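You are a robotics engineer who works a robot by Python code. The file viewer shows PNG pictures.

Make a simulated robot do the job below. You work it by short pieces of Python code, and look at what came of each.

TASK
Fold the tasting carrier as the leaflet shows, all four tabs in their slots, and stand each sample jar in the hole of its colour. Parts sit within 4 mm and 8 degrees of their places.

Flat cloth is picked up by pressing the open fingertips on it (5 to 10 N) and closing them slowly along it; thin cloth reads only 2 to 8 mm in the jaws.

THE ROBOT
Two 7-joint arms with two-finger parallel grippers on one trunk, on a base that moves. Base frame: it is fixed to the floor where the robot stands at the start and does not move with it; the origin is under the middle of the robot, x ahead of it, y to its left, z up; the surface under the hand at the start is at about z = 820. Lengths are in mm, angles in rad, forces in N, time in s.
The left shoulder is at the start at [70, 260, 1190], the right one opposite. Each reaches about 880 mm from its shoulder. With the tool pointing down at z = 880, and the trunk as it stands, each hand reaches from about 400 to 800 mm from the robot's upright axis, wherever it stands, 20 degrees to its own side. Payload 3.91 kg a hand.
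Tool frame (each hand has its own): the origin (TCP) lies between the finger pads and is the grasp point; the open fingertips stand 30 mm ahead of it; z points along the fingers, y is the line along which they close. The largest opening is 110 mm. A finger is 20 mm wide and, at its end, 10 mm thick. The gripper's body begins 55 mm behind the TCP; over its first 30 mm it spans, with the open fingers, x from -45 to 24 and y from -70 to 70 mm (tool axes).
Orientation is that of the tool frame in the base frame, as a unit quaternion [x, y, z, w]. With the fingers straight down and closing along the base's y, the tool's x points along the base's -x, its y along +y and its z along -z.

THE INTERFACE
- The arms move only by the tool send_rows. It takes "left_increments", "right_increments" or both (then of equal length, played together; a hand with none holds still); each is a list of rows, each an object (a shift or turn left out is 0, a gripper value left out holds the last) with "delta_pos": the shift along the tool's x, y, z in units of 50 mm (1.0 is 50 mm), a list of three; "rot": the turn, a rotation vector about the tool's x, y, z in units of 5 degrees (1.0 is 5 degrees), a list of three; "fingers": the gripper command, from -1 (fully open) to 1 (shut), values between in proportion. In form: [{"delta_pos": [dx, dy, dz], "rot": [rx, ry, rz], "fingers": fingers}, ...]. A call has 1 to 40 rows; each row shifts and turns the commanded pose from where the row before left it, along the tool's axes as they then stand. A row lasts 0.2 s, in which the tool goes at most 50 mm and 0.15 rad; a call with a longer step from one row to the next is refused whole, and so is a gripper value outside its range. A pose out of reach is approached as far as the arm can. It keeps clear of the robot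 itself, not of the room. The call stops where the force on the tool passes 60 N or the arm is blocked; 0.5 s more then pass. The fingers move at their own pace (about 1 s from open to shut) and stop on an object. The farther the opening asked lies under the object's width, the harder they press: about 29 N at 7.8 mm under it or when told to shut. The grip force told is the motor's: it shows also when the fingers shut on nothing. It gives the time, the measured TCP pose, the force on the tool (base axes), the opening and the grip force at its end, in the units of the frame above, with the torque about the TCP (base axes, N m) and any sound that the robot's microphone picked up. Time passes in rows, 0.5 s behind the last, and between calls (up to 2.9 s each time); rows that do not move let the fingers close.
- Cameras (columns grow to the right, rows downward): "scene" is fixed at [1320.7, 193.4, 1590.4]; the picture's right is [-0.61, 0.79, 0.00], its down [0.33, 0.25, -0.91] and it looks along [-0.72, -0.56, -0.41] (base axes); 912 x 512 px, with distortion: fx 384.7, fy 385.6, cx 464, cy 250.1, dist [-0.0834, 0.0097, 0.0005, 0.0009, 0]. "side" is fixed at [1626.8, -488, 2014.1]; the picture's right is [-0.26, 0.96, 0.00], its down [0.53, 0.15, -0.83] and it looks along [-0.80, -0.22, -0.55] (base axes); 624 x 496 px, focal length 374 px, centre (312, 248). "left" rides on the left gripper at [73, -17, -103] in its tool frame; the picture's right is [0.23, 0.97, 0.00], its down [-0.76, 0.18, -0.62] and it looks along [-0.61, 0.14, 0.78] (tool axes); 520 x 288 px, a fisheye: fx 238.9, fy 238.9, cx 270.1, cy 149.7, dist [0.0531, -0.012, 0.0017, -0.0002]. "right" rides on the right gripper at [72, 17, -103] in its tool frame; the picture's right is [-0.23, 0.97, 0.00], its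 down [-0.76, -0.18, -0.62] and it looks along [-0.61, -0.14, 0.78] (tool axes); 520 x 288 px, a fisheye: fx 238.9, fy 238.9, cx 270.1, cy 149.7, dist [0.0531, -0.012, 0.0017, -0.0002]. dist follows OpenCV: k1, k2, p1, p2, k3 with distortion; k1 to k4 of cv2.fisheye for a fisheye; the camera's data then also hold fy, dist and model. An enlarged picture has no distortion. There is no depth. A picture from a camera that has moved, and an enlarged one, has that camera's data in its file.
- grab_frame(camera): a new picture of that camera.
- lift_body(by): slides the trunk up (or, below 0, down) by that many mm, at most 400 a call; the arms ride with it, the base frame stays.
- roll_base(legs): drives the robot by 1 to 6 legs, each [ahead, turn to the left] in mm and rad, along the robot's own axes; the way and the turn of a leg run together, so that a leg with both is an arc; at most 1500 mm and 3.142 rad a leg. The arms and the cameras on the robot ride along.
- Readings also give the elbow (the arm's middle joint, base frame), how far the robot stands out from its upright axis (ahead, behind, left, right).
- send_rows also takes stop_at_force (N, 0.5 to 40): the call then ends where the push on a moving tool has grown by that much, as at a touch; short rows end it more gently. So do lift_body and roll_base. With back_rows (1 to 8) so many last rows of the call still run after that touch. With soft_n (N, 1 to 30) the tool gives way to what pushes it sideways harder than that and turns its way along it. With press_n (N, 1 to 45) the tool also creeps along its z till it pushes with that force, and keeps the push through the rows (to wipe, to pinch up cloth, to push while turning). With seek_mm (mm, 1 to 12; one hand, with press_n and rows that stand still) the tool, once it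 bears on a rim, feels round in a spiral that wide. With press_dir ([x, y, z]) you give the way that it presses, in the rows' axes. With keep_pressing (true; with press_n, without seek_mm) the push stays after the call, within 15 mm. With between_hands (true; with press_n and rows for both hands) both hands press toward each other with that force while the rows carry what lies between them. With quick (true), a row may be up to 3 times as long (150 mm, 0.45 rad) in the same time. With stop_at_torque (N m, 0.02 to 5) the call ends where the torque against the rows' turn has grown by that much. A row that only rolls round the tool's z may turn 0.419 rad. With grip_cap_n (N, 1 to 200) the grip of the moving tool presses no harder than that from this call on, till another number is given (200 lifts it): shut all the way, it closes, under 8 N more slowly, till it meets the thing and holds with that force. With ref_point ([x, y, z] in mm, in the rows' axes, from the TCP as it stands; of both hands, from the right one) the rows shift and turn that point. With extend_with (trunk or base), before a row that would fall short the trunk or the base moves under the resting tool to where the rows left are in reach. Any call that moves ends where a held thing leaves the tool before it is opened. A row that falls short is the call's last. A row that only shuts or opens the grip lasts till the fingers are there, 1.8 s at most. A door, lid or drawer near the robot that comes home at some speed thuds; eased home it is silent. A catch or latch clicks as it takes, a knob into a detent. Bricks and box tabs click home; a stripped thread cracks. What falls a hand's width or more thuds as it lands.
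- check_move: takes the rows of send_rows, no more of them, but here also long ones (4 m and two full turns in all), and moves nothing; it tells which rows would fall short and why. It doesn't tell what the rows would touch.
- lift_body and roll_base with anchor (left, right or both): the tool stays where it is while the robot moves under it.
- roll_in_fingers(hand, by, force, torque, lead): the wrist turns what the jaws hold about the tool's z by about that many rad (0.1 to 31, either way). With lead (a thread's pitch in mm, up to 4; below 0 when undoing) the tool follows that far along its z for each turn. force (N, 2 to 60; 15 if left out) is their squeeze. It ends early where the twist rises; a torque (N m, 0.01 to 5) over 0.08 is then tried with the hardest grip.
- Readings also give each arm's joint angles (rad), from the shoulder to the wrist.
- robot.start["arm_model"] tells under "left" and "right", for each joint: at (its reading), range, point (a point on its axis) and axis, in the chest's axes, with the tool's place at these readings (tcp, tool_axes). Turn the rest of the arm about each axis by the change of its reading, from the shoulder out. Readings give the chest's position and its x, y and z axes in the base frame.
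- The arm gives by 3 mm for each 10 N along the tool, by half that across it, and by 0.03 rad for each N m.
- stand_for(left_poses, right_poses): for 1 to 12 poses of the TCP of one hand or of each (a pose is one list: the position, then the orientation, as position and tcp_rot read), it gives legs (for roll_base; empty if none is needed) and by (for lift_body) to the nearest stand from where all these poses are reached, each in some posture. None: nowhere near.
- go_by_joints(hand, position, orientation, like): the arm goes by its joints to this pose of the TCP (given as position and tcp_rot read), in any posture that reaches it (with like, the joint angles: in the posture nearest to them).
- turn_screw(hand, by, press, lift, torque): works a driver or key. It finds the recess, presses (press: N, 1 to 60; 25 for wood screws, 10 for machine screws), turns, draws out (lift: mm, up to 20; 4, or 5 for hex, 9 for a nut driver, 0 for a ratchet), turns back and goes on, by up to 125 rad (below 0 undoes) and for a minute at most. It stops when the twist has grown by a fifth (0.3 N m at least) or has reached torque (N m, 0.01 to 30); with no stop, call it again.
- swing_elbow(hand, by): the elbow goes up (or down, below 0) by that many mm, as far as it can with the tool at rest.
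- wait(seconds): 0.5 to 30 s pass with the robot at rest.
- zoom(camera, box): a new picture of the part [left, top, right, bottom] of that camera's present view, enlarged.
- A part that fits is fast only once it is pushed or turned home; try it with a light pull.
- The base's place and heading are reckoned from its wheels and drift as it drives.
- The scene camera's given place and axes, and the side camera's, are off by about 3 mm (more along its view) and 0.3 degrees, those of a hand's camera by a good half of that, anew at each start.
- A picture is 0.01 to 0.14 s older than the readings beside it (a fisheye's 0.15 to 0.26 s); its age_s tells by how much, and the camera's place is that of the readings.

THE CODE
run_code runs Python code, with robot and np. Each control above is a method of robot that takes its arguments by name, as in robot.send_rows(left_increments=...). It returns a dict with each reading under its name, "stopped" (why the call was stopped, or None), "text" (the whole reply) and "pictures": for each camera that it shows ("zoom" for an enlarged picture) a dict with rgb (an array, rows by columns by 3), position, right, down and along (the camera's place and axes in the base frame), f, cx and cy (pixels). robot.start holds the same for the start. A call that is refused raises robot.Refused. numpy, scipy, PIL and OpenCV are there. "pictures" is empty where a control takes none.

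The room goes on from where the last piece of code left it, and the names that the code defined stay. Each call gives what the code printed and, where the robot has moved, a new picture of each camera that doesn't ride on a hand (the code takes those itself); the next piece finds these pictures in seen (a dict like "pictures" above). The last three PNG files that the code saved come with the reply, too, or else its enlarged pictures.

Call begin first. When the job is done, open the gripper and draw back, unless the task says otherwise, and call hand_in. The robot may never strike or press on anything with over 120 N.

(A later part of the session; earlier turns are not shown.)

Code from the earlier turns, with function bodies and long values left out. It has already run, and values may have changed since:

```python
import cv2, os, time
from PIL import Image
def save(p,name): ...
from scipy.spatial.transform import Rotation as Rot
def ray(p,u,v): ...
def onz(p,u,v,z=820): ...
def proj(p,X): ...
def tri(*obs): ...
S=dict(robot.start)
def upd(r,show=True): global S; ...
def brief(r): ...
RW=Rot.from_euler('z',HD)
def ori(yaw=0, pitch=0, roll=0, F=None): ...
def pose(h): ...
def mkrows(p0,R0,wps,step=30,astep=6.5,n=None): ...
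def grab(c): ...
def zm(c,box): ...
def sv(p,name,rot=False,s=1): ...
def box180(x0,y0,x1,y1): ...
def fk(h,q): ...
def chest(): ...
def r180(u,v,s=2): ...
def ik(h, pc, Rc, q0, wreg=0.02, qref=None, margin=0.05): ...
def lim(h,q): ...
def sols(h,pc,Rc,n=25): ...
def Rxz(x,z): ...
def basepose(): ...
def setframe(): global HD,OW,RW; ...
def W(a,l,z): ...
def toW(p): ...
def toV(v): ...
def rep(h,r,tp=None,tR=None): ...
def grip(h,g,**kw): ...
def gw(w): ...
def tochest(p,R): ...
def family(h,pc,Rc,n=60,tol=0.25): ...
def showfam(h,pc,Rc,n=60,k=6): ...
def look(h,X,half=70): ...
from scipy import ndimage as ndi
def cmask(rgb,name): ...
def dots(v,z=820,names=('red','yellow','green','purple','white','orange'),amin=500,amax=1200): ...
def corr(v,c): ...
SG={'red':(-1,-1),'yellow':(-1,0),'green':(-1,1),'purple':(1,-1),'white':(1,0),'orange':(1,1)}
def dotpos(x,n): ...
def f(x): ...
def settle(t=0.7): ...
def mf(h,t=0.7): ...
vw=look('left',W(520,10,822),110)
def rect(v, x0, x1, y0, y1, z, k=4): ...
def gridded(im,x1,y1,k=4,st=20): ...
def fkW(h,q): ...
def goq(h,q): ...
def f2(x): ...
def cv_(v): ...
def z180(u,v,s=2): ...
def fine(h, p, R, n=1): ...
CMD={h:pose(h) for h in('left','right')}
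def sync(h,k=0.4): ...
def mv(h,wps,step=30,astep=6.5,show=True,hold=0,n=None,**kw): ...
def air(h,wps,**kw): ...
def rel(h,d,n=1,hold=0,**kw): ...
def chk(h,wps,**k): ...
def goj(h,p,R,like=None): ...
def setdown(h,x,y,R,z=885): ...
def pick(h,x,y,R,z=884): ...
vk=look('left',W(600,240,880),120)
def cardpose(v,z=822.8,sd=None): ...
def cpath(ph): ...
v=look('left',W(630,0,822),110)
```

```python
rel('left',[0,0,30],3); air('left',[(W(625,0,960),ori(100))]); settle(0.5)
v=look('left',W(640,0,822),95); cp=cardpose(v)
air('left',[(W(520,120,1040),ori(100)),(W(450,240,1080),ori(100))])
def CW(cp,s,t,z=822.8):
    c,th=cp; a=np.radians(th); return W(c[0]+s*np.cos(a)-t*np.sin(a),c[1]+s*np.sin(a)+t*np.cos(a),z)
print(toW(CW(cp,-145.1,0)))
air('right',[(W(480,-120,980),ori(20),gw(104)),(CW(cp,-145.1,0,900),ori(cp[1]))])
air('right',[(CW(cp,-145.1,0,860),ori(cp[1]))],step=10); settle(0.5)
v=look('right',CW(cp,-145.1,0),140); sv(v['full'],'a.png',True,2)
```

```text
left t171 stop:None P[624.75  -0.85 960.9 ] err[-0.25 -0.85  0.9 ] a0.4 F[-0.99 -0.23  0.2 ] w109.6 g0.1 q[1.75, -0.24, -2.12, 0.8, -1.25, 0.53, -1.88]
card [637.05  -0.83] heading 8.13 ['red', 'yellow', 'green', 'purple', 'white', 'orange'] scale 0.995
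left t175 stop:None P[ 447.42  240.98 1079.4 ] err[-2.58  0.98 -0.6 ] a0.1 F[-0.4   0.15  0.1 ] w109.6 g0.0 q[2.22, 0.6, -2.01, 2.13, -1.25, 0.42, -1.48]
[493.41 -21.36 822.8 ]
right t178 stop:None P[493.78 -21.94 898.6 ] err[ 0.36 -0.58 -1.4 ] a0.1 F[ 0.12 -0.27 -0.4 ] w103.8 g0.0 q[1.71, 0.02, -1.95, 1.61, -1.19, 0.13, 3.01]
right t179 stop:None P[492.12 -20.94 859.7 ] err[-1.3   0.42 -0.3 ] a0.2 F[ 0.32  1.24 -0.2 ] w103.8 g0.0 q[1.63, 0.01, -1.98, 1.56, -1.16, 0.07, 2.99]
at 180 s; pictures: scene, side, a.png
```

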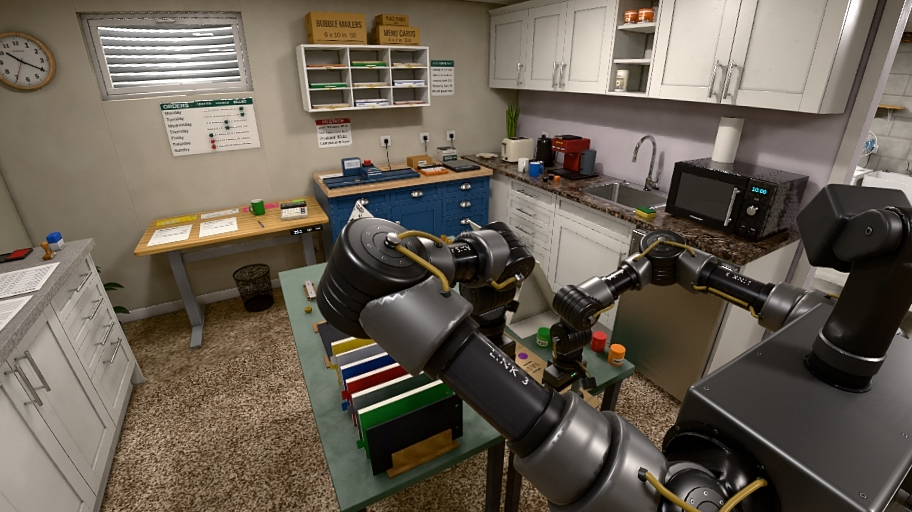

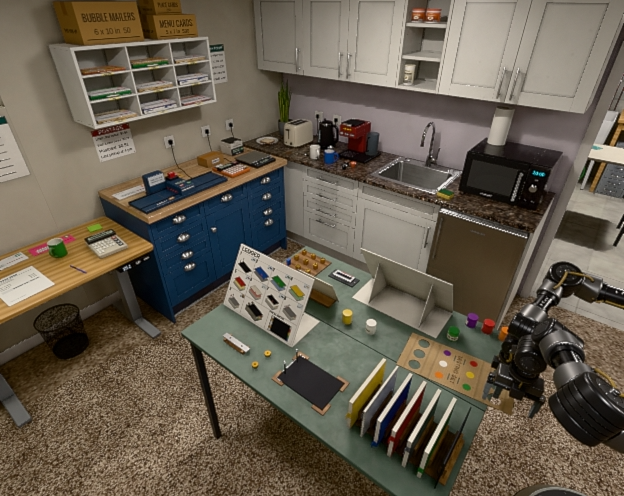

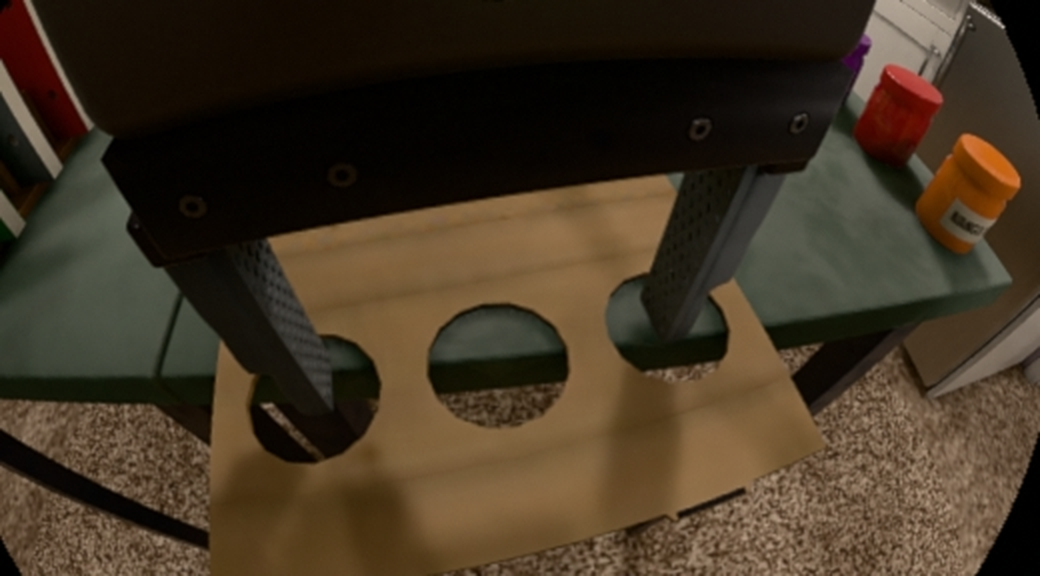

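```python
r=mv('right',[(CW(cp,-145.1,0,847),ori(cp[1]))],step=1.2,stop_at_force=3)
for i in range(4):
    F=mf('right'); print(toW(pose('right')[0]),F)
    if F[2]>1.3: break
    rel('right',[0,0,-0.8])
grip('right',1,grip_cap_n=7); r=settle(1); rep('right',r)
v=look('right',CW(cp,-145.1,0),140); sv(v['full'],'a.png',True,2)
```

```text
right t182 stop:stopped in row 11 (right hand): the force on the tool changed by as much as was asked; the commanded pose now lies on the row's line, as far along as the tool got P[493.69 -21.76 851.1 ] err[ 0.28 -0.4   4.1 ] a0.1 F[ 0.08  0.8  -0.7 ] w103.8 g0.2 q[1.62, 0.0, -1.99, 1.55, -1.15, 0.06, 2.97]
    ["stopped in row 11 (right hand): the force on the tool changed by as much as was asked; the commanded pose now lies on the row's line, as far along as the tool got"]
[493.69 -21.76 851.1 ] [-0.35 -0.07  0.64]
[493.6 -21.8 851.1] [-0.46 -0.7   2.64]
right t186 stop:None P[493.35 -20.27 850.  ] F[-1.34 -0.93  3.3 ] w81.3 g4.6 q[1.62, 0.0, -1.99, 1.55, -1.15, 0.05, 2.98]
right t188 stop:None P[493.35 -20.27 850.  ] F[-0.07 -0.58  2.7 ] w81.3 g4.4 q[1.62, 0.0, -1.99, 1.55, -1.15, 0.05, 2.98]
at 188 s; pictures: scene, side, a.png
```

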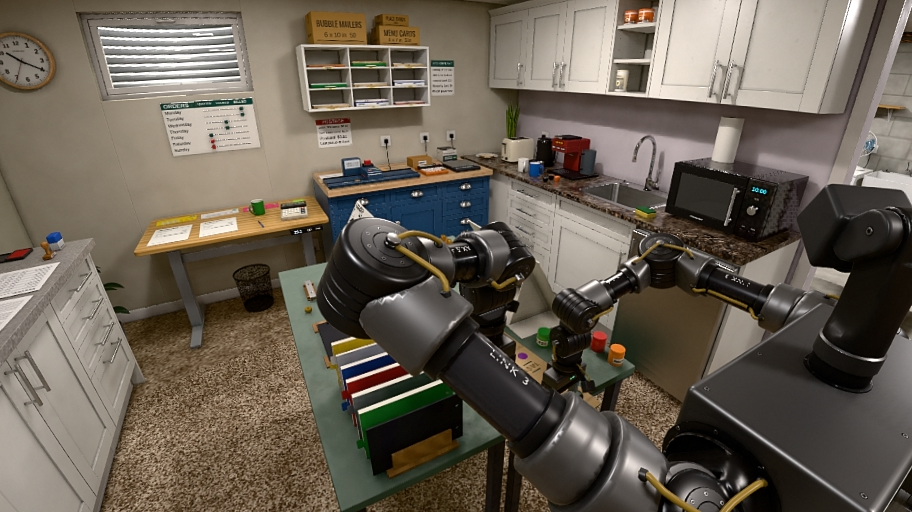

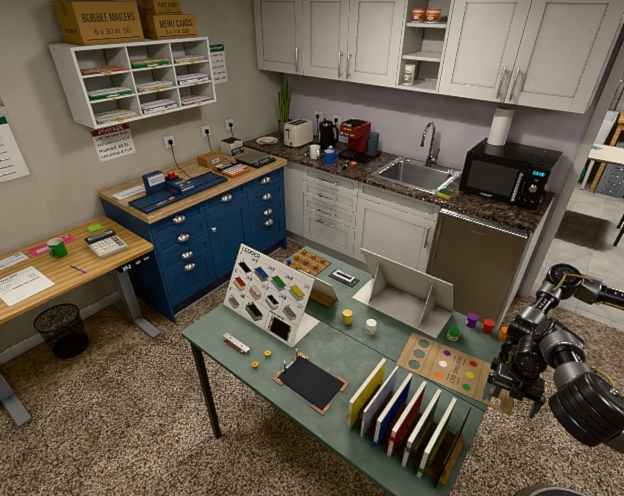

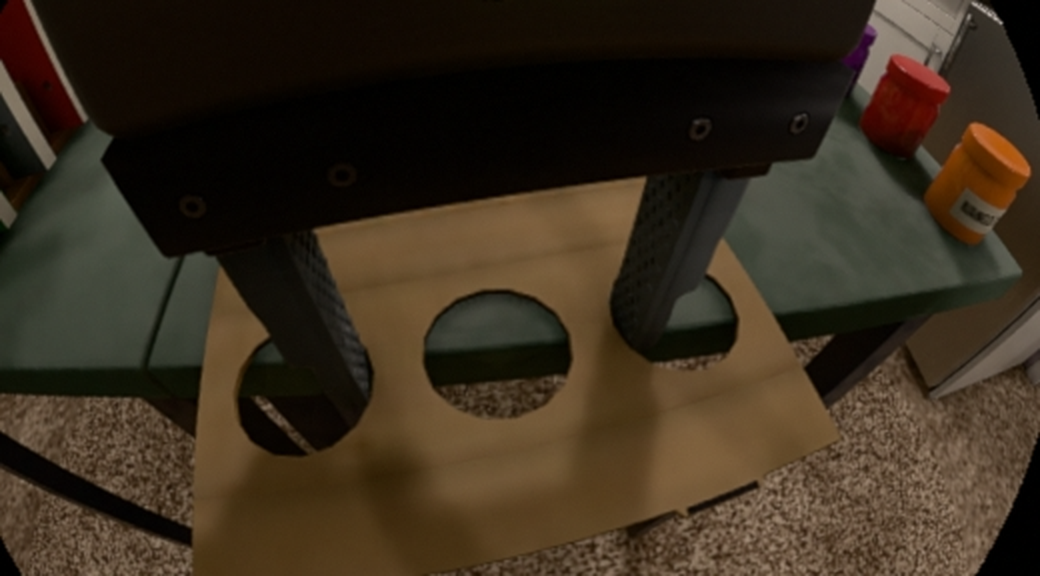

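```python
def cp_at(th):
    k=(th-8.13)/(91.1-8.13)
    return (np.array([637.05+(562-637.05)*k,-0.83+(-10+0.83)*min(1,(th-8.13)/35)]),th)
def hp(th,z=852.6): return (CW(cp_at(th),-145.1,0,z),ori(th))
mv('right',[hp(8.13)],n=2,hold=1)
mv('right',[hp(t) for t in np.arange(10,34,2.)],n=1); print(mf('right'))
v=look('right',CW(cp_at(32),-145.1,0),140); sv(v['full'],'a.png',True,2)
```

```text
right t188 stop:None P[493.41 -19.92 850.3 ] err[ 0.    1.43 -2.3 ] a0.1 F[-0.03  0.31 -0.8 ] w81.2 g4.5 q[1.62, 0.0, -1.99, 1.55, -1.16, 0.05, 2.98]
right t191 stop:None P[490.99 -83.51 850.7 ] err[-1.42  0.47 -1.9 ] a0.2 F[-0.17 -0.84 -0.6 ] w81.2 g4.9 q[1.67, 0.15, -2.07, 1.7, -1.08, 0.03, 2.56]
[-0.11  0.04 -0.55]
at 192 s; pictures: scene, side, a.png
```

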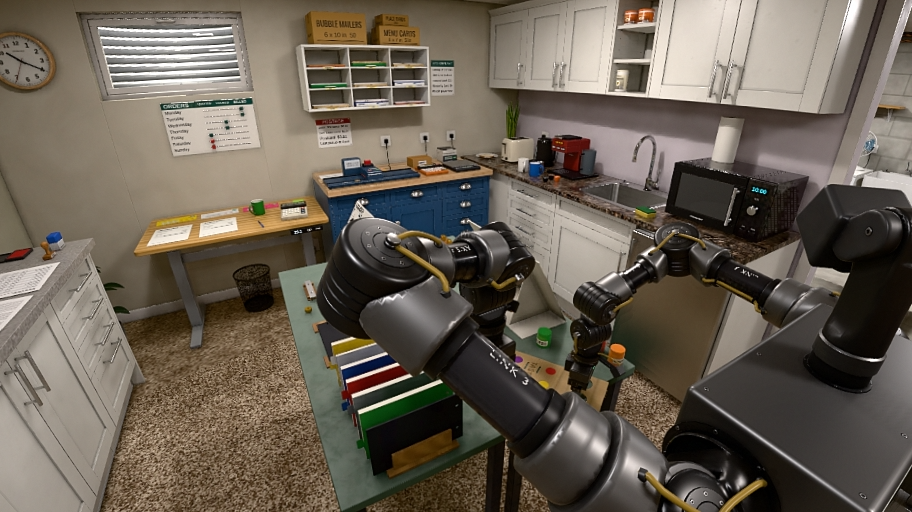

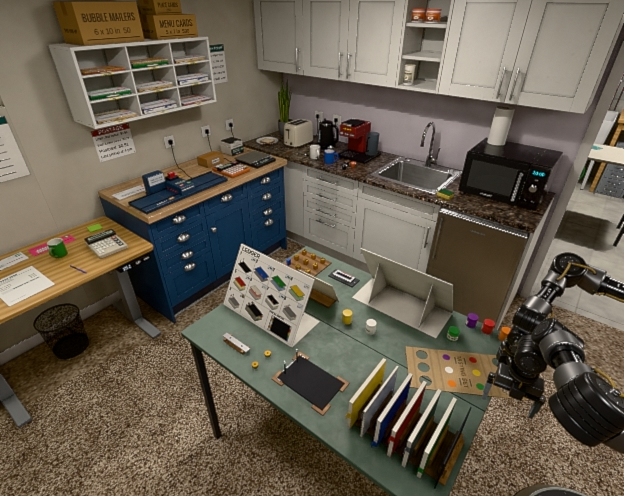

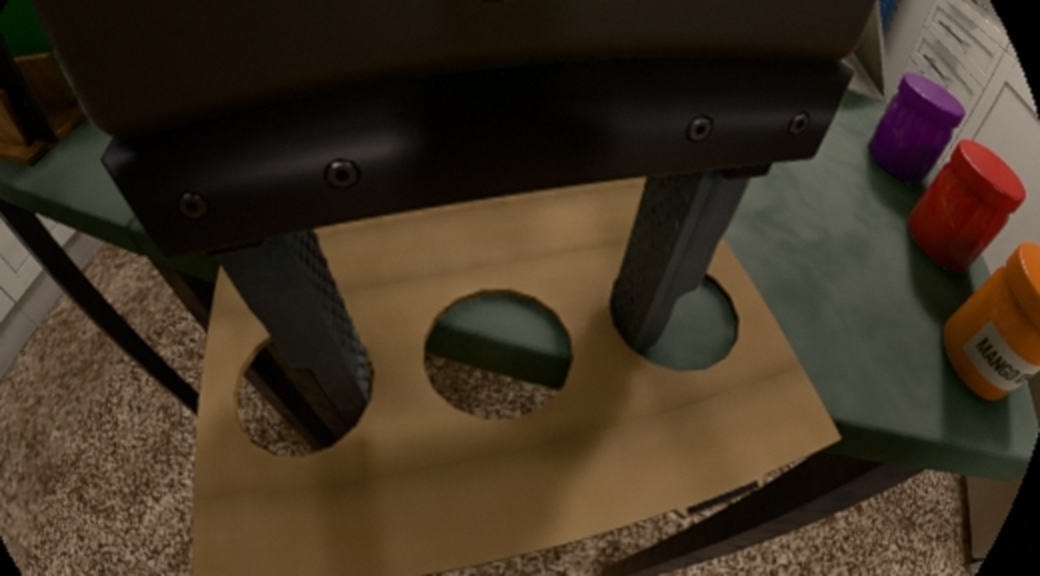

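```python
mv('right',[hp(t,854.3) for t in np.arange(34,59,2.)],n=1); print(mf('right'))
sv(zm('side',[380,300,540,440]),'a.png',False,1.5)
```

```text
right t195 stop:None P[ 513.92 -132.29  853.2 ] err[-1.13  0.76 -1.1 ] a0.3 F[-0.02 -0.45 -0.2 ] w81.2 g4.6 q[1.71, 0.24, -2.15, 1.69, -1.02, 0.07, 2.0]
[ 0.05 -0.09 -0.63]
at 196 s; pictures: scene, side, a.png
```

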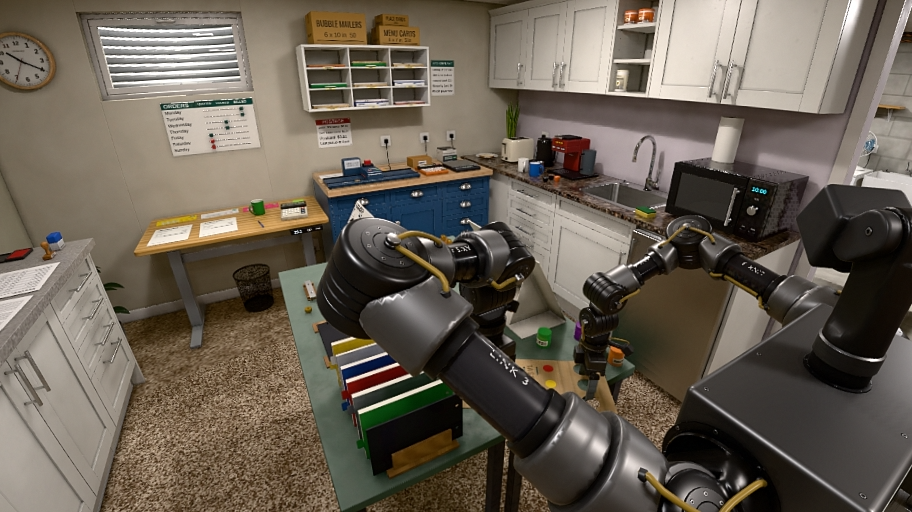

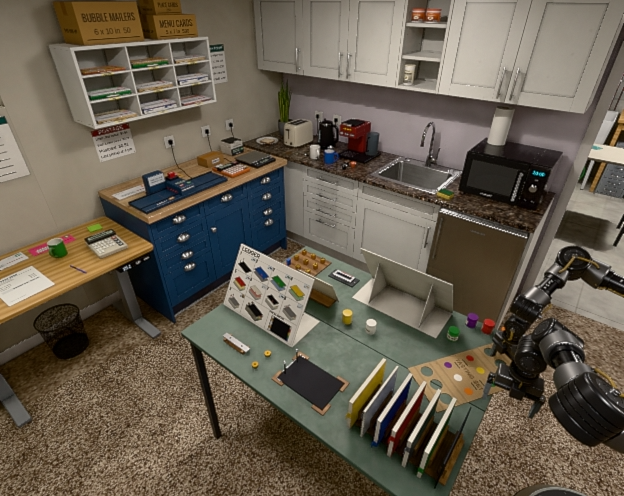

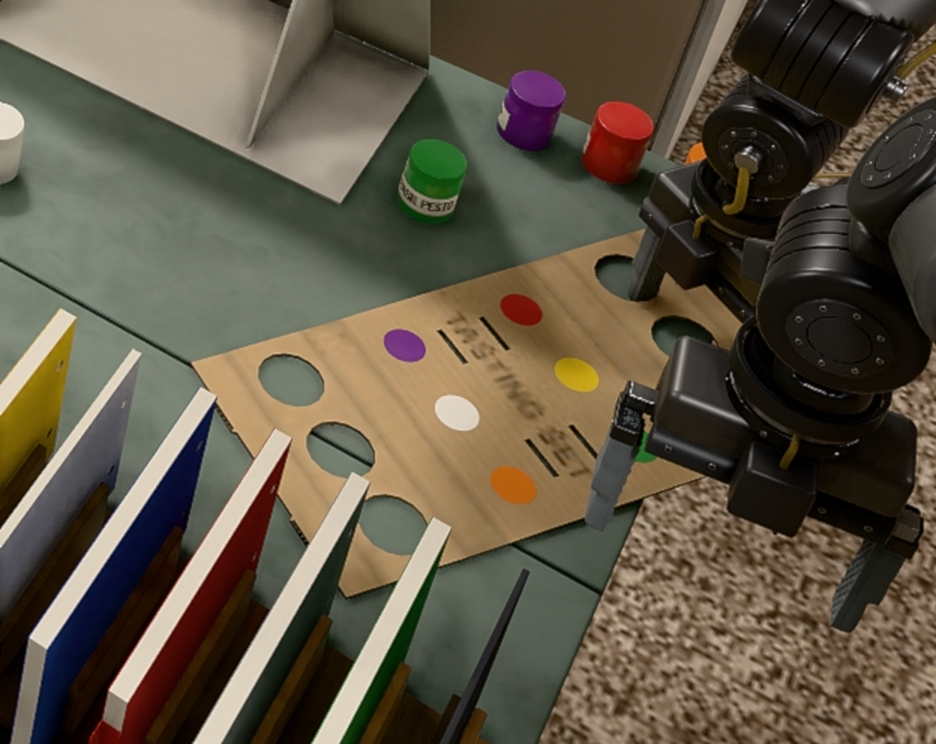

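```python
mv('right',[hp(t,854.3) for t in list(np.arange(60,91,2.))+[91.1]],n=1); print(mf('right'))
rel('right',[0,0,-1.5],1,1)
grip('right',gw(100)); rel('right',[0,0,25],3); air('right',[(W(562,-60,980),ori(80),-1)]); settle(0.5)
v=look('right',W(562,-10,822),100); cp=cardpose(v)
Image.fromarray(gridded(rect(cv_(v['full']|{'tcp':v['tcp'],'hand':'right'}),440,760,-320,260,822.8,2),760,260,2)).save('a.png')
```

```text
right t199 stop:None P[ 564.58 -155.45  853.  ] err[-0.2  -0.37 -1.3 ] a0.5 F[0.28 0.35 0.1 ] w81.2 g4.6 q[1.74, 0.22, -2.25, 1.5, -0.94, 0.21, 1.29]
[-0.03  0.02  0.05]
right t201 stop:None P[ 565.02 -155.69  852.1 ] F[0.16 0.62 0.4 ] w100.0 g0.0 q[1.74, 0.22, -2.22, 1.5, -0.96, 0.2, 1.27]
right t204 stop:None P[561.87 -59.73 978.  ] err[-0.13  0.27 -2.  ] a0.2 F[ 0.48 -0.33  0.6 ] w109.8 g0.1 q[1.91, 0.05, -2.06, 1.45, -1.14, 0.38, 1.58]
card [563.56  -8.33] heading 90.90 ['red', 'yellow', 'green', 'purple', 'white', 'orange'] scale 0.997
at 204 s; pictures: scene, side, a.png
```

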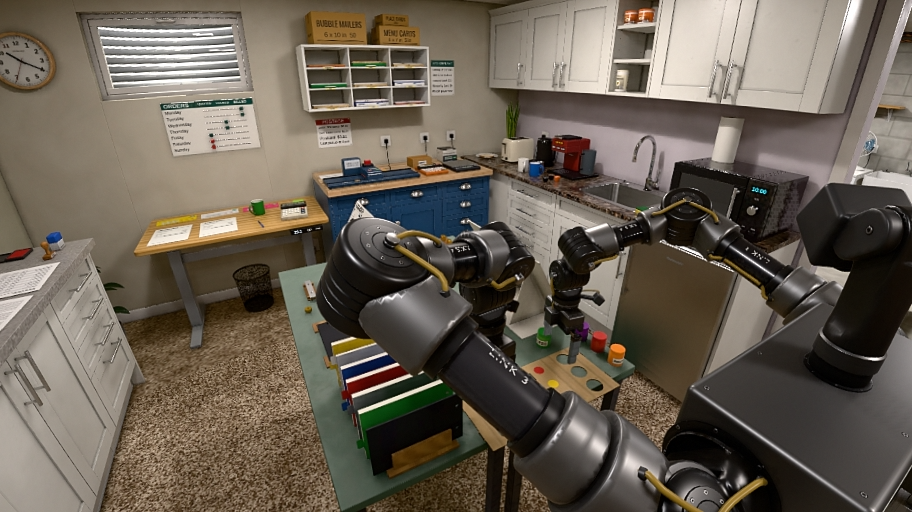

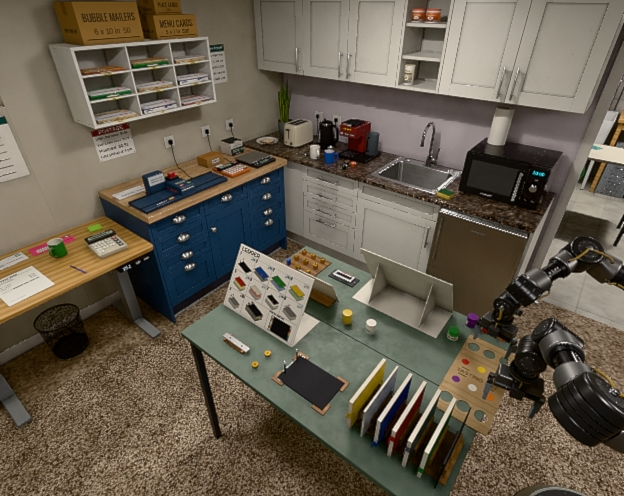

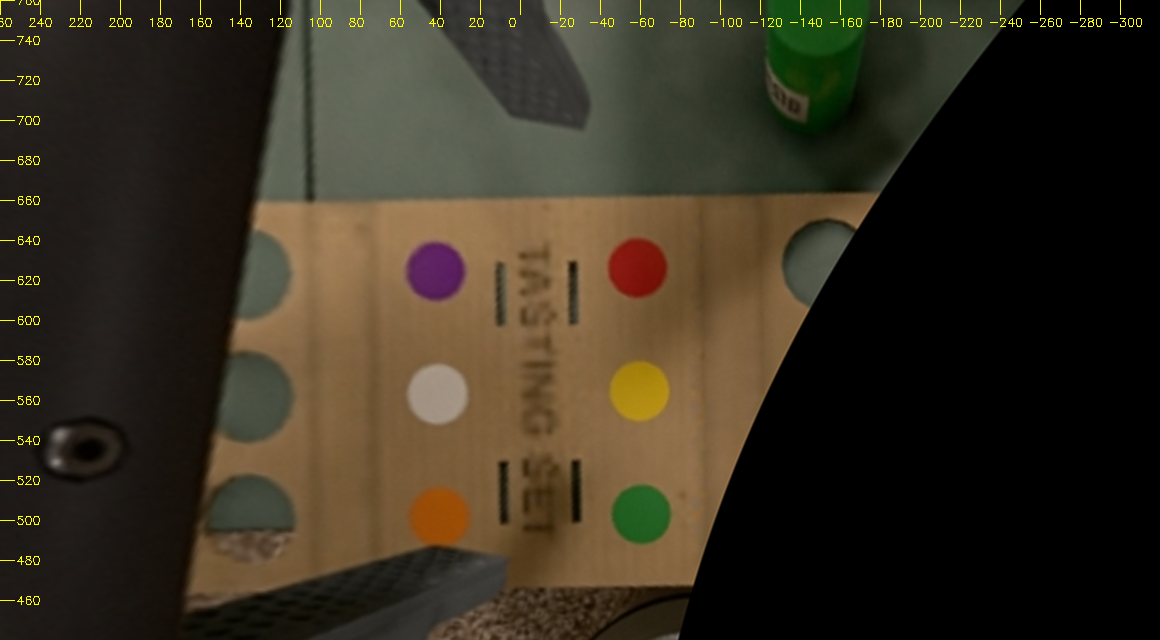

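```python
def sample(v,P):
    P=P-v['position']; c=np.c_[P@v['right'],P@v['down'],P@v['along']]
    u=v['cx']+v['f']*c[:,0]/c[:,2]; w=v['cy']+v['f']*c[:,1]/c[:,2]
    g=np.asarray(v['rgb']).astype(float)
    return np.stack([ndi.map_coordinates(g[...,k],[w,u],order=1) for k in range(3)],-1)
def crect(v,cp,s0,s1,t0,t1,z=822.8,k=5):
    ss=np.arange(s0,s1,1/k); ts=np.arange(t1,t0,-1/k); Sg,Tg=np.meshgrid(ss,ts)
    c,th=cp; a=np.radians(th)
    P=RW.apply(np.c_[(c[0]+Sg*np.cos(a)-Tg*np.sin(a)).ravel(),(c[1]+Sg*np.sin(a)+Tg*np.cos(a)).ravel(),np.full(Sg.size,z)])+OW
    return sample(cv_(v),P).reshape(*Sg.shape,3),ss,ts
cpw=cardpose(vw)
im,ss,ts=crect(vw,cpw,-215,0,-100,100)
import matplotlib; matplotlib.use('Agg'); import matplotlib.pyplot as plt
fig,ax=plt.subplots(3,1,figsize=(16,12))
for a,(t0,t1) in zip(ax,[(-94,-87),(-57,-42),(26,35)]):
    m=(ts>t0)&(ts<t1); a.plot(ss,im[m].mean(0)[:,0]); a.set_xticks(np.arange(-215,1,5)); a.tick_params(axis='x',labelrotation=90); a.grid()
ax[0].set_ylim(140,190); ax[2].set_ylim(140,195)
plt.tight_layout(); plt.savefig('a.png')
```

```text
card [651.57   7.69] heading -1.74 ['red', 'yellow', 'green'] scale 1.001
Traceback (most recent call last):
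  File "code46", line 14, in <module>
    import matplotlib; matplotlib.use('Agg'); import matplotlib.pyplot as plt
    ^^^^^^^^^^^^^^^^^
ModuleNotFoundError: No module named 'matplotlib'
at 204 s; pictures: none, as the robot has not moved
```

```python
for (t0,t1) in [(-92,-87),(-57,-42),(26,35),(42,57)]:
    m=(ts>t0)&(ts<t1); pr=im[m].mean(0)[:,0]; g=ndi.gaussian_filter1d(pr,1.5,order=1)
    pk=[i for i in range(3,len(g)-3) if abs(g[i])==np.abs(g[i-3:i+4]).max() and abs(g[i])>0.35]
    print((t0,t1),[(round(ss[i],1),round(g[i],1)) for i in pk if ss[i]>-211].__repr__().replace('np.float64',''))
m=(ss>-110)&(ss<-85); pr=im[:,m].mean(1)[:,0]; g=ndi.gaussian_filter1d(pr,1.5,order=1); print('t edges',ts[g.argmax()],ts[g.argmin()])
g=im[...,0]; o=np.clip((g-140)*5,0,255).astype('uint8'); o=cv2.cvtColor(o,cv2.COLOR_GRAY2RGB)
for s_ in range(-210,0,10): cv2.line(o,(int((s_+215)*5),480),(int((s_+215)*5),500),(255,0,0),1); cv2.putText(o,str(-s_),(int((s_+215)*5)-12,515),0,0.4,(255,0,0),1)
Image.fromarray(o).save('a.png')
```

```text
(-92, -87) [((-209.8), (7.0)), ((-207.2), (12.4)), ((-185.4), (-0.7)), ((-182.2), (-0.7)), ((-179.2), (-2.0)), ((-178.0), (0.8)), ((-174.8), (0.7)), ((-172.2), (0.4)), ((-170.6), (0.6)), ((-155.0), (0.4)), ((-153.4), (0.4)), ((-149.8), (0.4)), ((-123.8), (0.4)), ((-119.8), (-0.4)), ((-117.0), (-0.5)), ((-115.2), (-0.5)), ((-113.6), (-1.3)), ((-111.2), (0.7)), ((-109.2), (0.6)), ((-103.0), (0.4)), ((-101.2), (0.4)), ((-89.2), (-0.5)), ((-85.8), (-0.8)), ((-83.8), (-1.4)), ((-82.6), (1.0)), ((-81.6), (1.0)), ((-77.0), (0.4)), ((-73.0), (-0.5)), ((-68.2), (-0.5)), ((-67.0), (-0.4)), ((-58.6), (-0.5)), ((-57.4), (-0.5)), ((-52.6), (-2.1)), ((-48.2), (-1.6)), ((-45.4), (-1.4)), ((-44.0), (-1.8)), ((-40.2), (-1.7)), ((-37.8), (-1.5)), ((-36.8), (-1.7))]
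(-57, -42) [((-210.6), (5.5)), ((-209.8), (-4.2)), ((-208.0), (23.0)), ((-185.6), (-0.5)), ((-183.6), (-0.5)), ((-181.6), (-0.4)), ((-179.4), (-1.8)), ((-178.2), (1.4)), ((-176.4), (0.6)), ((-174.8), (0.5)), ((-168.2), (-5.2)), ((-165.0), (-2.7)), ((-160.0), (-0.7)), ((-158.0), (2.7)), ((-156.6), (-2.5)), ((-153.8), (-4.3)), ((-152.2), (4.5)), ((-133.4), (0.6)), ((-129.0), (1.6)), ((-128.2), (1.5)), ((-124.4), (6.2)), ((-116.6), (-0.4)), ((-113.6), (-1.7)), ((-110.0), (0.6)), ((-88.6), (-0.6)), ((-86.8), (-0.6)), ((-85.4), (-0.5)), ((-83.8), (-2.0)), ((-82.6), (0.7)), ((-79.2), (1.1)), ((-70.8), (0.4)), ((-69.6), (0.4)), ((-36.2), (-0.4)), ((-20.6), (-21.6)), ((-18.8), (-4.0)), ((-16.0), (31.0)), ((-6.2), (-2.1)), ((-2.0), (-27.1))]
(26, 35) [((-210.2), (-0.9)), ((-207.2), (5.6)), ((-185.2), (-0.6)), ((-184.0), (-0.6)), ((-181.2), (-0.6)), ((-179.6), (-0.7)), ((-178.2), (1.0)), ((-176.8), (0.7)), ((-174.2), (0.5)), ((-153.8), (0.5)), ((-152.6), (0.5)), ((-151.0), (0.8)), ((-149.4), (0.8)), ((-147.4), (0.7)), ((-145.2), (0.4)), ((-119.2), (-0.4)), ((-116.8), (-0.4)), ((-113.6), (-2.0)), ((-112.2), (0.6)), ((-109.8), (0.7)), ((-90.4), (-0.4)), ((-89.0), (-0.5)), ((-88.0), (-0.5)), ((-86.8), (-0.6)), ((-85.0), (-0.5)), ((-83.8), (-0.9)), ((-82.4), (0.6)), ((-79.2), (1.1)), ((-37.8), (-18.6)), ((-35.0), (-0.8)), ((-33.8), (0.5)), ((-29.4), (-0.6)), ((-23.8), (0.7)), ((-14.6), (3.8)), ((-9.8), (0.4)), ((-7.4), (-1.2)), ((-5.8), (-1.2)), ((-0.8), (0.8))]
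(42, 57) [((-210.2), (-16.4)), ((-208.0), (17.0)), ((-184.6), (-0.4)), ((-178.8), (0.6)), ((-176.2), (0.9)), ((-174.6), (0.9)), ((-168.4), (-1.7)), ((-165.6), (1.5)), ((-164.2), (-2.7)), ((-162.2), (-2.5)), ((-158.6), (-6.7)), ((-157.2), (3.7)), ((-133.0), (0.6)), ((-129.0), (1.6)), ((-124.4), (5.2)), ((-118.6), (-0.5)), ((-115.8), (-0.5)), ((-113.6), (-1.4)), ((-112.2), (0.6)), ((-110.4), (0.6)), ((-105.0), (0.4)), ((-88.8), (-0.4)), ((-86.8), (-0.5)), ((-85.4), (-0.4)), ((-83.8), (-0.7)), ((-81.6), (0.8)), ((-79.0), (0.7)), ((-74.0), (-0.4)), ((-72.6), (-0.5)), ((-71.0), (0.5)), ((-69.4), (0.6)), ((-64.0), (-2.7)), ((-58.4), (-1.1)), ((-57.2), (-1.0)), ((-55.6), (-0.5)), ((-52.8), (-0.4)), ((-45.8), (0.8)), ((-39.6), (2.3)), ((-38.2), (-14.7)), ((-36.2), (0.6)), ((-35.0), (-0.5)), ((-33.8), (0.7)), ((-32.6), (-0.7)), ((-31.2), (0.5)), ((-30.2), (-0.4)), ((-28.8), (0.7)), ((-27.6), (-0.6)), ((-26.2), (0.9)), ((-23.4), (0.6)), ((-15.2), (-0.9)), ((-12.0), (0.5)), ((-10.8), (0.6)), ((-6.4), (1.7)), ((-4.6), (1.6)), ((-2.8), (1.4)), ((-0.8), (-0.7))]
t edges 97.39999999999996 -97.60000000000281
at 204 s; pictures: a.png
```

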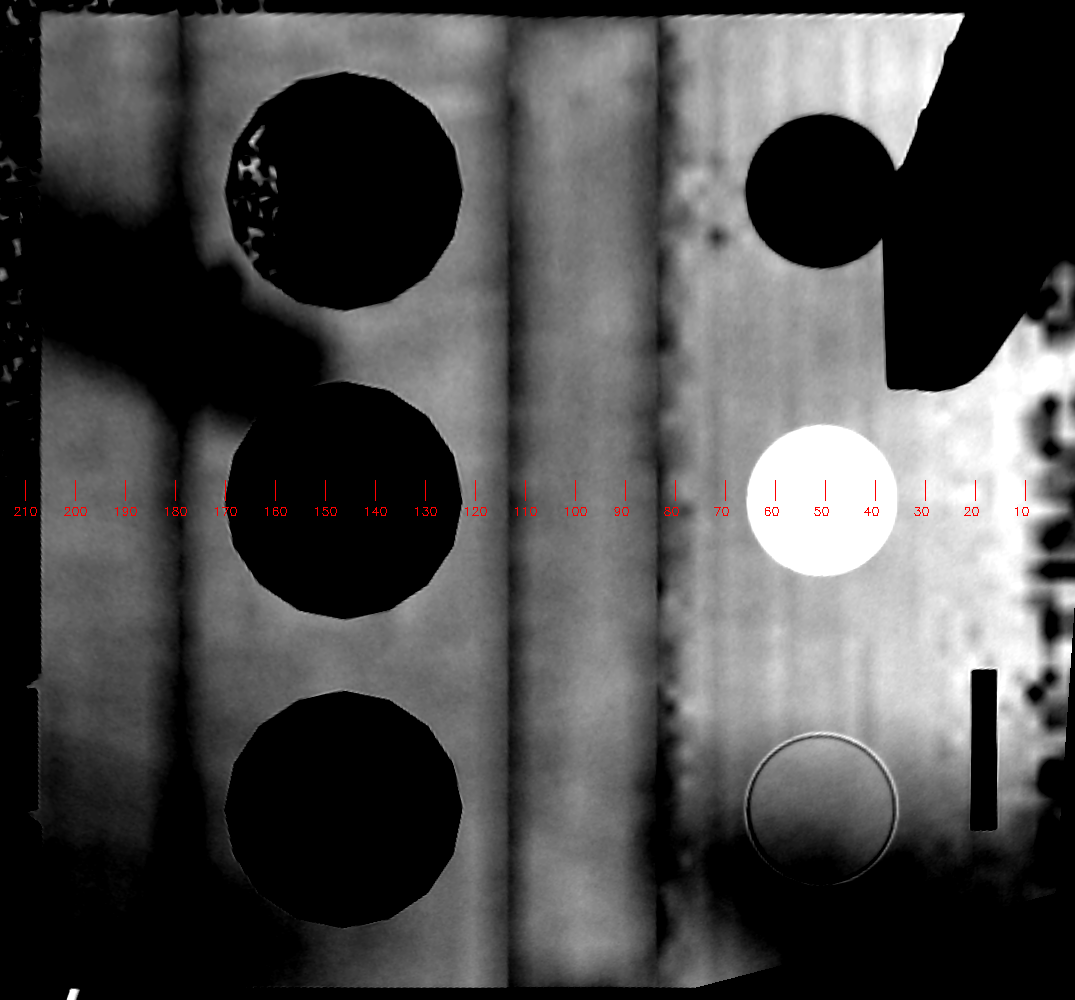

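```python
Z0=821.7; H1=83.5; LW=29.9; LD=65.6; DP=16.0; TP=107.5
def caxes(cp):
    a=np.radians(cp[1]); return RW.apply([np.cos(a),np.sin(a),0]),RW.apply([-np.sin(a),np.cos(a),0]),np.array([0,0,1.])
def flap(cp,sg,th,xs=-1,dp=None,tp=None,du=0,dz=0):
    dp=DP if dp is None else dp; tp=TP if tp is None else tp
    a=np.radians(np.cumsum(th)); es,et,ez=caxes(cp); eu=sg*es
    u=H1+LW*np.cos(a[0])+LD*np.cos(a[1])+dp*np.cos(a[2])+du; z=LW*np.sin(a[0])+LD*np.sin(a[1])+dp*np.sin(a[2])+dz
    p=CW(cp,0,0,Z0)+eu*u+ez*z+et*tp; d=eu*np.cos(a[2])+ez*np.sin(a[2])
    return p,Rot.from_matrix(Rxz(xs*d,-et))
TH=[(0,0,0),(0,0,45),(0,0,90),(0,45,90),(0,90,90),(30,90,90),(60,90,90),(90,90,90)]
for dzc in (0,-60):
  for h,sg in(('right',-1),('right',1)):
    for th in (TH[0],TH[4],TH[-1]):
        p,R=flap(cp,sg,th); pc,Rc=tochest(p,R); pc[2]-=dzc
        print(dzc,h,sg,th,toW(p)); showfam(h,pc,Rc,n=40,k=4)
```

```text
0 right -1 (0, 0, 0) [ 459.14 -204.99  821.7 ]
   right [-0.24, 0.3, -0.61, 1.95, 0.65, -0.07, 1.64] elb [   7.46 -353.04 -362.7 ] minlim 0.56
   right [-0.33, 0.13, -0.36, 1.96, 0.37, -0.04, 1.56] elb [ -24.37 -298.64 -365.71] minlim 0.53
   right [-0.01, 0.49, -1.06, 1.92, 1.08, -0.16, 1.75] elb [  82.04 -413.36 -347.01] minlim 0.39
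   right [-0.38, -0.19, 0.04, 1.97, -0.13, -0.02, 1.41] elb [ -39.79 -189.6  -356.63] minlim 0.21
0 right -1 (0, 90, 90) [ 457.61 -107.41  887.3 ]
   right [-0.2, 0.06, -0.74, 2.08, 0.73, -0.18, -1.85] elb [  17.58 -260.24 -376.03] minlim 0.44
   right [-0.02, 0.2, -1.02, 2.06, 1.06, -0.23, -1.79] elb [  77.12 -309.35 -376.34] minlim 0.41
   right [-0.34, -0.16, -0.44, 2.09, 0.35, -0.15, -1.93] elb [ -28.48 -185.93 -359.17] minlim 0.24
   right [-0.41, -0.35, -0.22, 2.09, 0.06, -0.14, -1.99] elb [ -42.92 -123.54 -335.93] minlim 0.05
0 right -1 (90, 90, 90) [456.36 -27.92 835.6 ]
   right [-0.29, -0.22, -0.6, 1.79, 0.5, 0.08, 2.79] elb [  -9.87 -159.14 -357.27] minlim 0.18
   right [-0.07, -0.01, -1.0, 1.75, 0.98, -0.03, 2.98] elb [  61.03 -229.41 -378.33] minlim 0.02
0 right 1 (0, 0, 0) [453.01 184.96 821.7 ]
0 right 1 (0, 90, 90) [454.54  87.37 887.3 ]
   right [-0.04, -0.31, -1.06, 1.6, 1.04, 0.01, 1.24] elb [  72.36 -119.97 -352.96] minlim 0.10
   right [0.22, -0.22, -1.41, 1.52, 1.44, -0.22, 1.4] elb [ 155.33 -146.68 -352.21] minlim 0.03
0 right 1 (90, 90, 90) [455.79   7.88 835.6 ]
   right [-0.27, -0.28, -0.65, 1.72, 0.54, 0.13, 2.77] elb [  -1.8  -137.08 -352.05] minlim 0.12
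   right [-0.13, -0.14, -0.91, 1.68, 0.87, 0.05, 2.91] elb [  42.55 -181.97 -370.59] minlim 0.09
-60 right -1 (0, 0, 0) [ 459.14 -204.99  821.7 ]
   right [-0.01, 0.5, -1.02, 2.14, 1.08, -0.28, 1.57] elb [  84.   -417.28 -345.17] minlim 0.38
   right [-0.16, 0.39, -0.76, 2.15, 0.82, -0.25, 1.54] elb [  35.81 -382.37 -357.71] minlim 0.37
   right [-0.38, -0.1, -0.1, 2.16, 0.04, -0.21, 1.43] elb [ -39.82 -218.77 -361.14] minlim 0.30
   right [-0.36, -0.36, 0.21, 2.16, -0.34, -0.22, 1.38] elb [ -27.94 -130.87 -343.44] minlim 0.04
-60 right -1 (0, 90, 90) [ 457.61 -107.41  887.3 ]
   right [-0.11, 0.06, -0.84, 2.25, 0.89, -0.34, -2.03] elb [  48.85 -257.65 -379.06] minlim 0.27
   right [0.1, 0.19, -1.14, 2.24, 1.26, -0.36, -2.01] elb [ 120.19 -304.47 -373.65] minlim 0.21
   right [-0.35, -0.29, -0.4, 2.25, 0.28, -0.32, -2.06] elb [ -27.01 -141.59 -347.53] minlim 0.12
-60 right -1 (90, 90, 90) [456.36 -27.92 835.6 ]
   right [-0.12, -0.08, -0.92, 1.95, 0.9, -0.12, 2.76] elb [  44.64 -205.76 -374.94] minlim 0.24
   right [0.09, 0.04, -1.21, 1.92, 1.24, -0.21, 2.84] elb [ 113.47 -244.2  -376.82] minlim 0.16
   right [-0.32, -0.29, -0.6, 1.98, 0.47, -0.06, 2.65] elb [ -17.97 -136.13 -348.03] minlim 0.11
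-60 right 1 (0, 0, 0) [453.01 184.96 821.7 ]
-60 right 1 (0, 90, 90) [454.54  87.37 887.3 ]
   right [-0.04, -0.36, -1.07, 1.77, 1.05, -0.07, 1.04] elb [  72.18 -102.59 -345.58] minlim 0.05
   right [0.23, -0.26, -1.37, 1.71, 1.45, -0.24, 1.16] elb [ 157.14 -131.97 -346.69] minlim 0.02
-60 right 1 (90, 90, 90) [455.79   7.88 835.6 ]
   right [-0.03, -0.11, -1.06, 1.86, 1.05, -0.12, 2.78] elb [  74.21 -191.66 -373.47] minlim 0.22
   right [-0.26, -0.29, -0.73, 1.89, 0.62, -0.02, 2.65] elb [   0.97 -132.38 -350.93] minlim 0.11
   right [0.22, -0.02, -1.4, 1.81, 1.45, -0.26, 2.88] elb [ 158.45 -221.67 -367.21] minlim 0.02
at 204 s; pictures: none, as the robot has not moved
```

```python
air('right',[(W(480,-200,1000),ori(80)),(W(400,-300,1000),ori(80))])
p,R=flap(cp,-1,(0,0,0),tp=TP+70)
qa=np.array(S['right_joint angles']); qb,e,a=ik('right',*tochest(p+RW.apply([0,-60,60]),R),[-0.1,0.45,-0.9,2.1,0.9,-0.1,1.6]); print(qb,e,a)
def preview(h,qa,qb,n=9):
    for t in np.linspace(0,1,n):
        p,R,pts=fkW(h,qa+(qb-qa)*t); print(round(t,2),toW(p),'elb',pts[3],'wr',pts[5],'z',toV(R.apply([0,0,1])))
preview('right',qa,qb)
```

```text
right t207 stop:None P[ 399.49 -300.56 1000.5 ] err[-0.51 -0.56  0.5 ] a0.2 F[ 0.47 -0.56 -0.4 ] w109.8 g0.1 q[2.11, 0.81, -2.1, 2.34, -1.23, 0.17, 1.65]
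[-0.3   0.64 -0.86  2.28  0.99 -0.14  1.64] 0.0054078679520099 0.0012565900738781947
0.0 [ 400.46 -300.44  998.61] elb [ 320.75 -512.21 1336.55] wr [ 399.72 -300.49 1188.61] z [ 0.  0. -1.]
0.12 [ 370.49 -188.48  952.49] elb [ 353.62 -504.98 1262.28] wr [ 395.41 -255.79 1128.41] z [-0.13  0.35 -0.93]
0.25 [334.97 -89.39 947.32] elb [ 363.79 -498.09 1180.04] wr [ 379.53 -217.35 1080.52] z [-0.23  0.67 -0.7 ]
0.38 [317.25 -18.24 974.12] elb [ 349.51 -491.62 1096.84] wr [ 359.55 -189.69 1044.21] z [-0.22  0.9  -0.37]
0.5 [ 330.04   13.43 1010.11] elb [ 311.17 -485.58 1019.95] wr [ 340.   -176.25 1014.49] z [-0.05  1.   -0.02]
0.62 [ 368.43   -0.16 1028.32] elb [ 251.31 -480.02  956.36] wr [ 320.39 -178.76  984.86] z [0.25 0.94 0.23]
0.75 [ 410.42  -57.76 1010.08] elb [ 174.46 -474.94  912.07] wr [ 295.28 -196.93  951.16] z [0.61 0.73 0.31]
0.88 [ 425.71 -151.06  954.73] elb [  86.8  -470.33  891.57] wr [ 256.91 -228.39  914.44] z [0.89 0.41 0.21]
1.0 [ 389.11 -266.06  881.73] elb [  -4.32 -466.18  897.42] wr [ 199.14 -269.06  881.68] z [1.   0.02 0.  ]
at 207 s; pictures: scene, side
```

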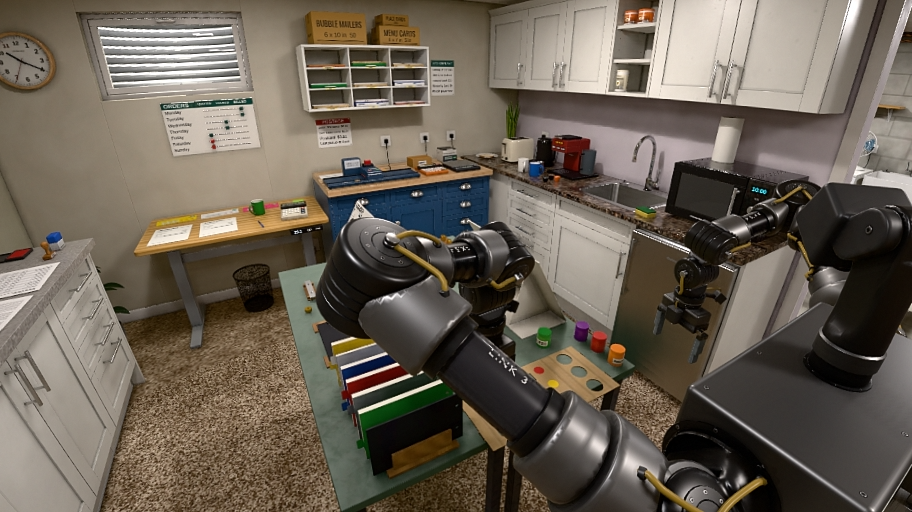

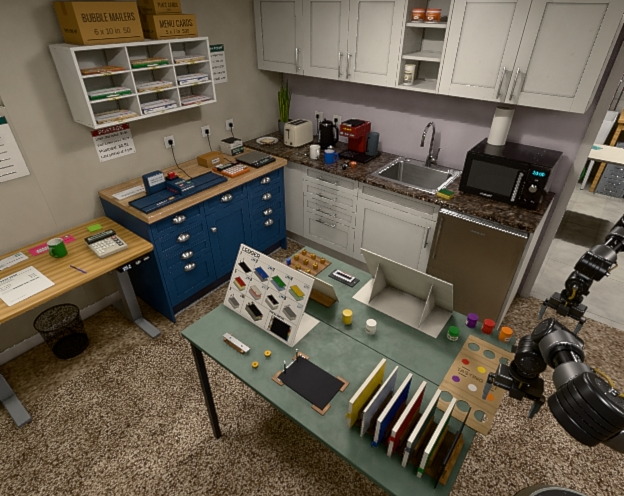

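```python
grip('right',gw(30))
for t in (1/3,2/3,1): goq('right',qa+(qb-qa)*t)
air('right',[flap(cp,-1,(0,0,0),tp=TP+45)],step=15); settle(0.5)
v=look('right',CW(cp,-190,95),80); sv(v['full'],'a.png',False,2); sv(v,'b.png',False,2)
```

```text
right t213 stop:None P[ 399.33 -300.96  998.8 ] F[-0.54 -0.02 -0.9 ] w31.9 g0.1 q[2.1, 0.81, -2.1, 2.34, -1.23, 0.17, 1.64]
right t215 stop:None P[318.69 -39.31 962.7 ] err[-0.15  0.19 -1.37] a0.2 F[-0.06  0.63 -0.3 ] w34.8 g0.1 q[1.33, 0.75, -1.71, 2.33, -0.47, 0.07, 1.65]
Traceback (most recent call last):
  File "code50", line 3, in <module>
    for t in (1/3,2/3,1): goq('right',qa+(qb-qa)*t)
                          ~~~^^^^^^^^^^^^^^^^^^^^^^
  File "code33", line 5, in goq
    p,R,_=fkW(h,q); return goj(h,p,R,like=q)
                           ~~~^^^^^^^^^^^^^^
  File "code38", line 27, in goj
    r=upd(robot.go_by_joints(hand=h,position=[float(x) for x in p],orientation=R.as_quat().tolist(),**kw),False); rep(h,r,p,R)
          ~~~~~~~~~~~~~~~~~~^^^^^^^^^^^^^^^^^^^^^^^^^^^^^^^^^^^^^^^^^^^^^^^^^^^^^^^^^^^^^^^^^^^^^^^^^^^^^
Refused: it found no way there; nothing moved
at 216 s; pictures: scene, side
```

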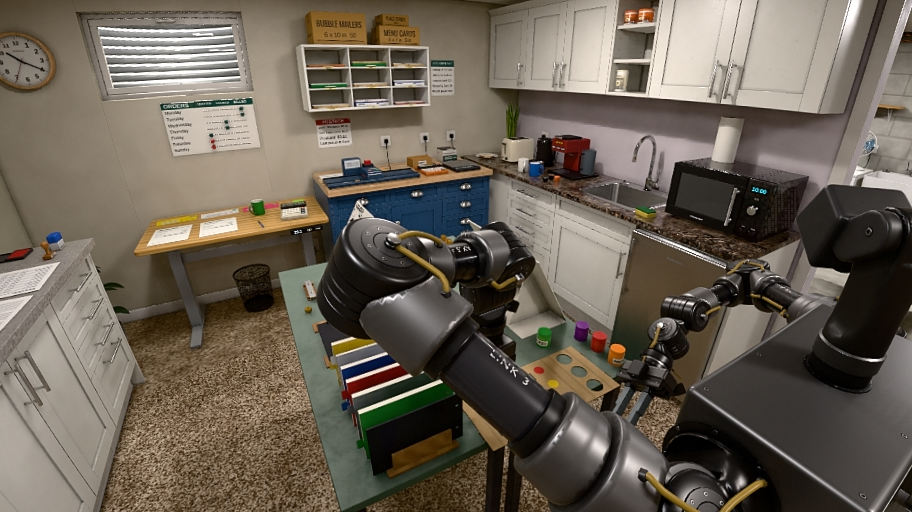

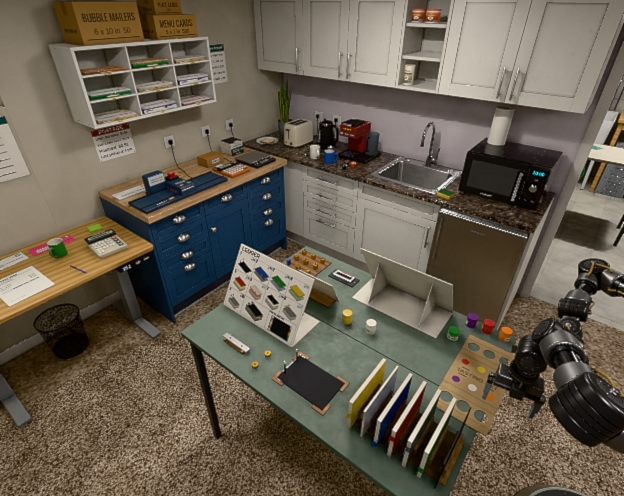

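```python
p0,R0=CMD['right']; print(toV(R0.apply([1,0,0])))
pm,Rm,_=fkW('right',qa+(qb-qa)*2/3); print(toV(Rm.apply([1,0,0])),toV(Rm.apply([0,0,1])))
pe,Re,_=fkW('right',qb)
wps=[(W(370,-90,900),Rm),(pe,Re)]
print(chk('right',wps)['text'])
```

```text
[-0.35 -0.55 -0.76]
[-0.72  0.46 -0.51] [0.37 0.89 0.28]
every row is in reach
at 216 s; pictures: scene, side
```

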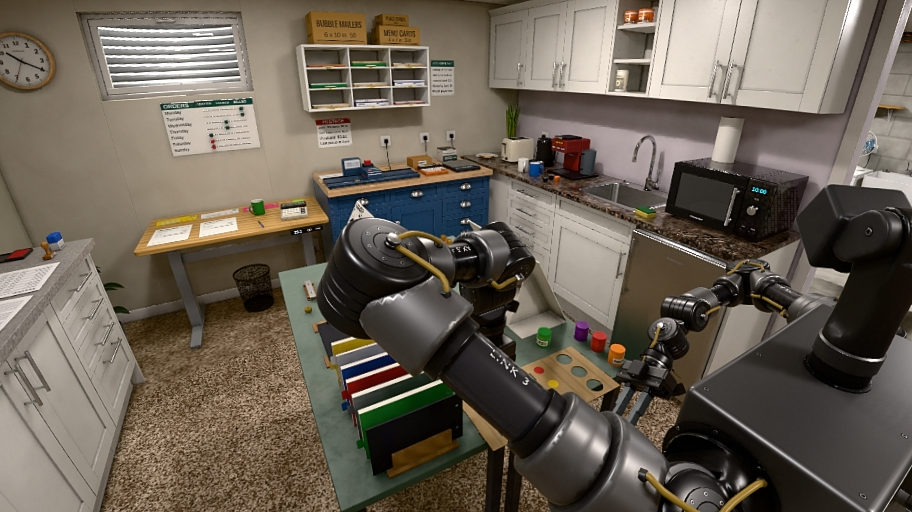

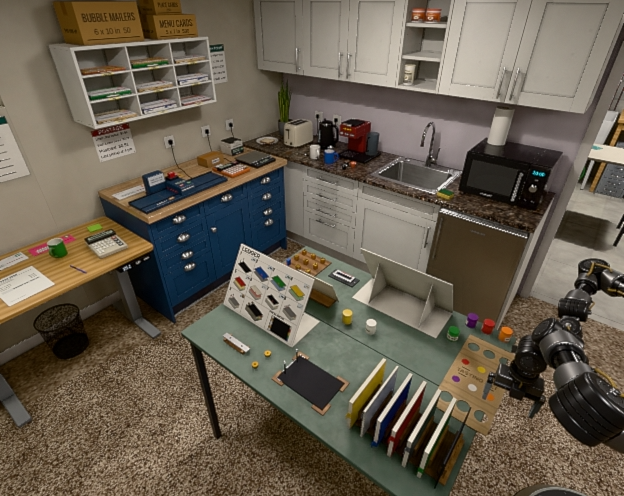

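```python
air('right',wps)
air('right',[flap(cp,-1,(0,0,0),tp=TP+45)],step=15); settle(0.5)
v=look('right',CW(cp,-190,95),80); sv(v['full'],'a.png',False,2); sv(v,'b.png',False,2)
```

```text
right t221 stop:None P[ 386.38 -266.32  879.3 ] err[-1.42 -0.22 -1.81] a0.4 F[-0.44  0.24 -0.2 ] w29.9 g0.1 q[-0.12, 0.73, -1.17, 2.27, 1.25, -0.14, 1.65]
right t223 stop:None P[ 415.54 -204.63  821.8 ] err[1.39 1.07 0.1 ] a0.3 F[-0.47 -0.65  0.1 ] w29.9 g0.1 q[-0.09, 0.51, -1.11, 2.0, 1.14, -0.1, 1.7]
at 223 s; pictures: scene, side, a.png, b.png
```

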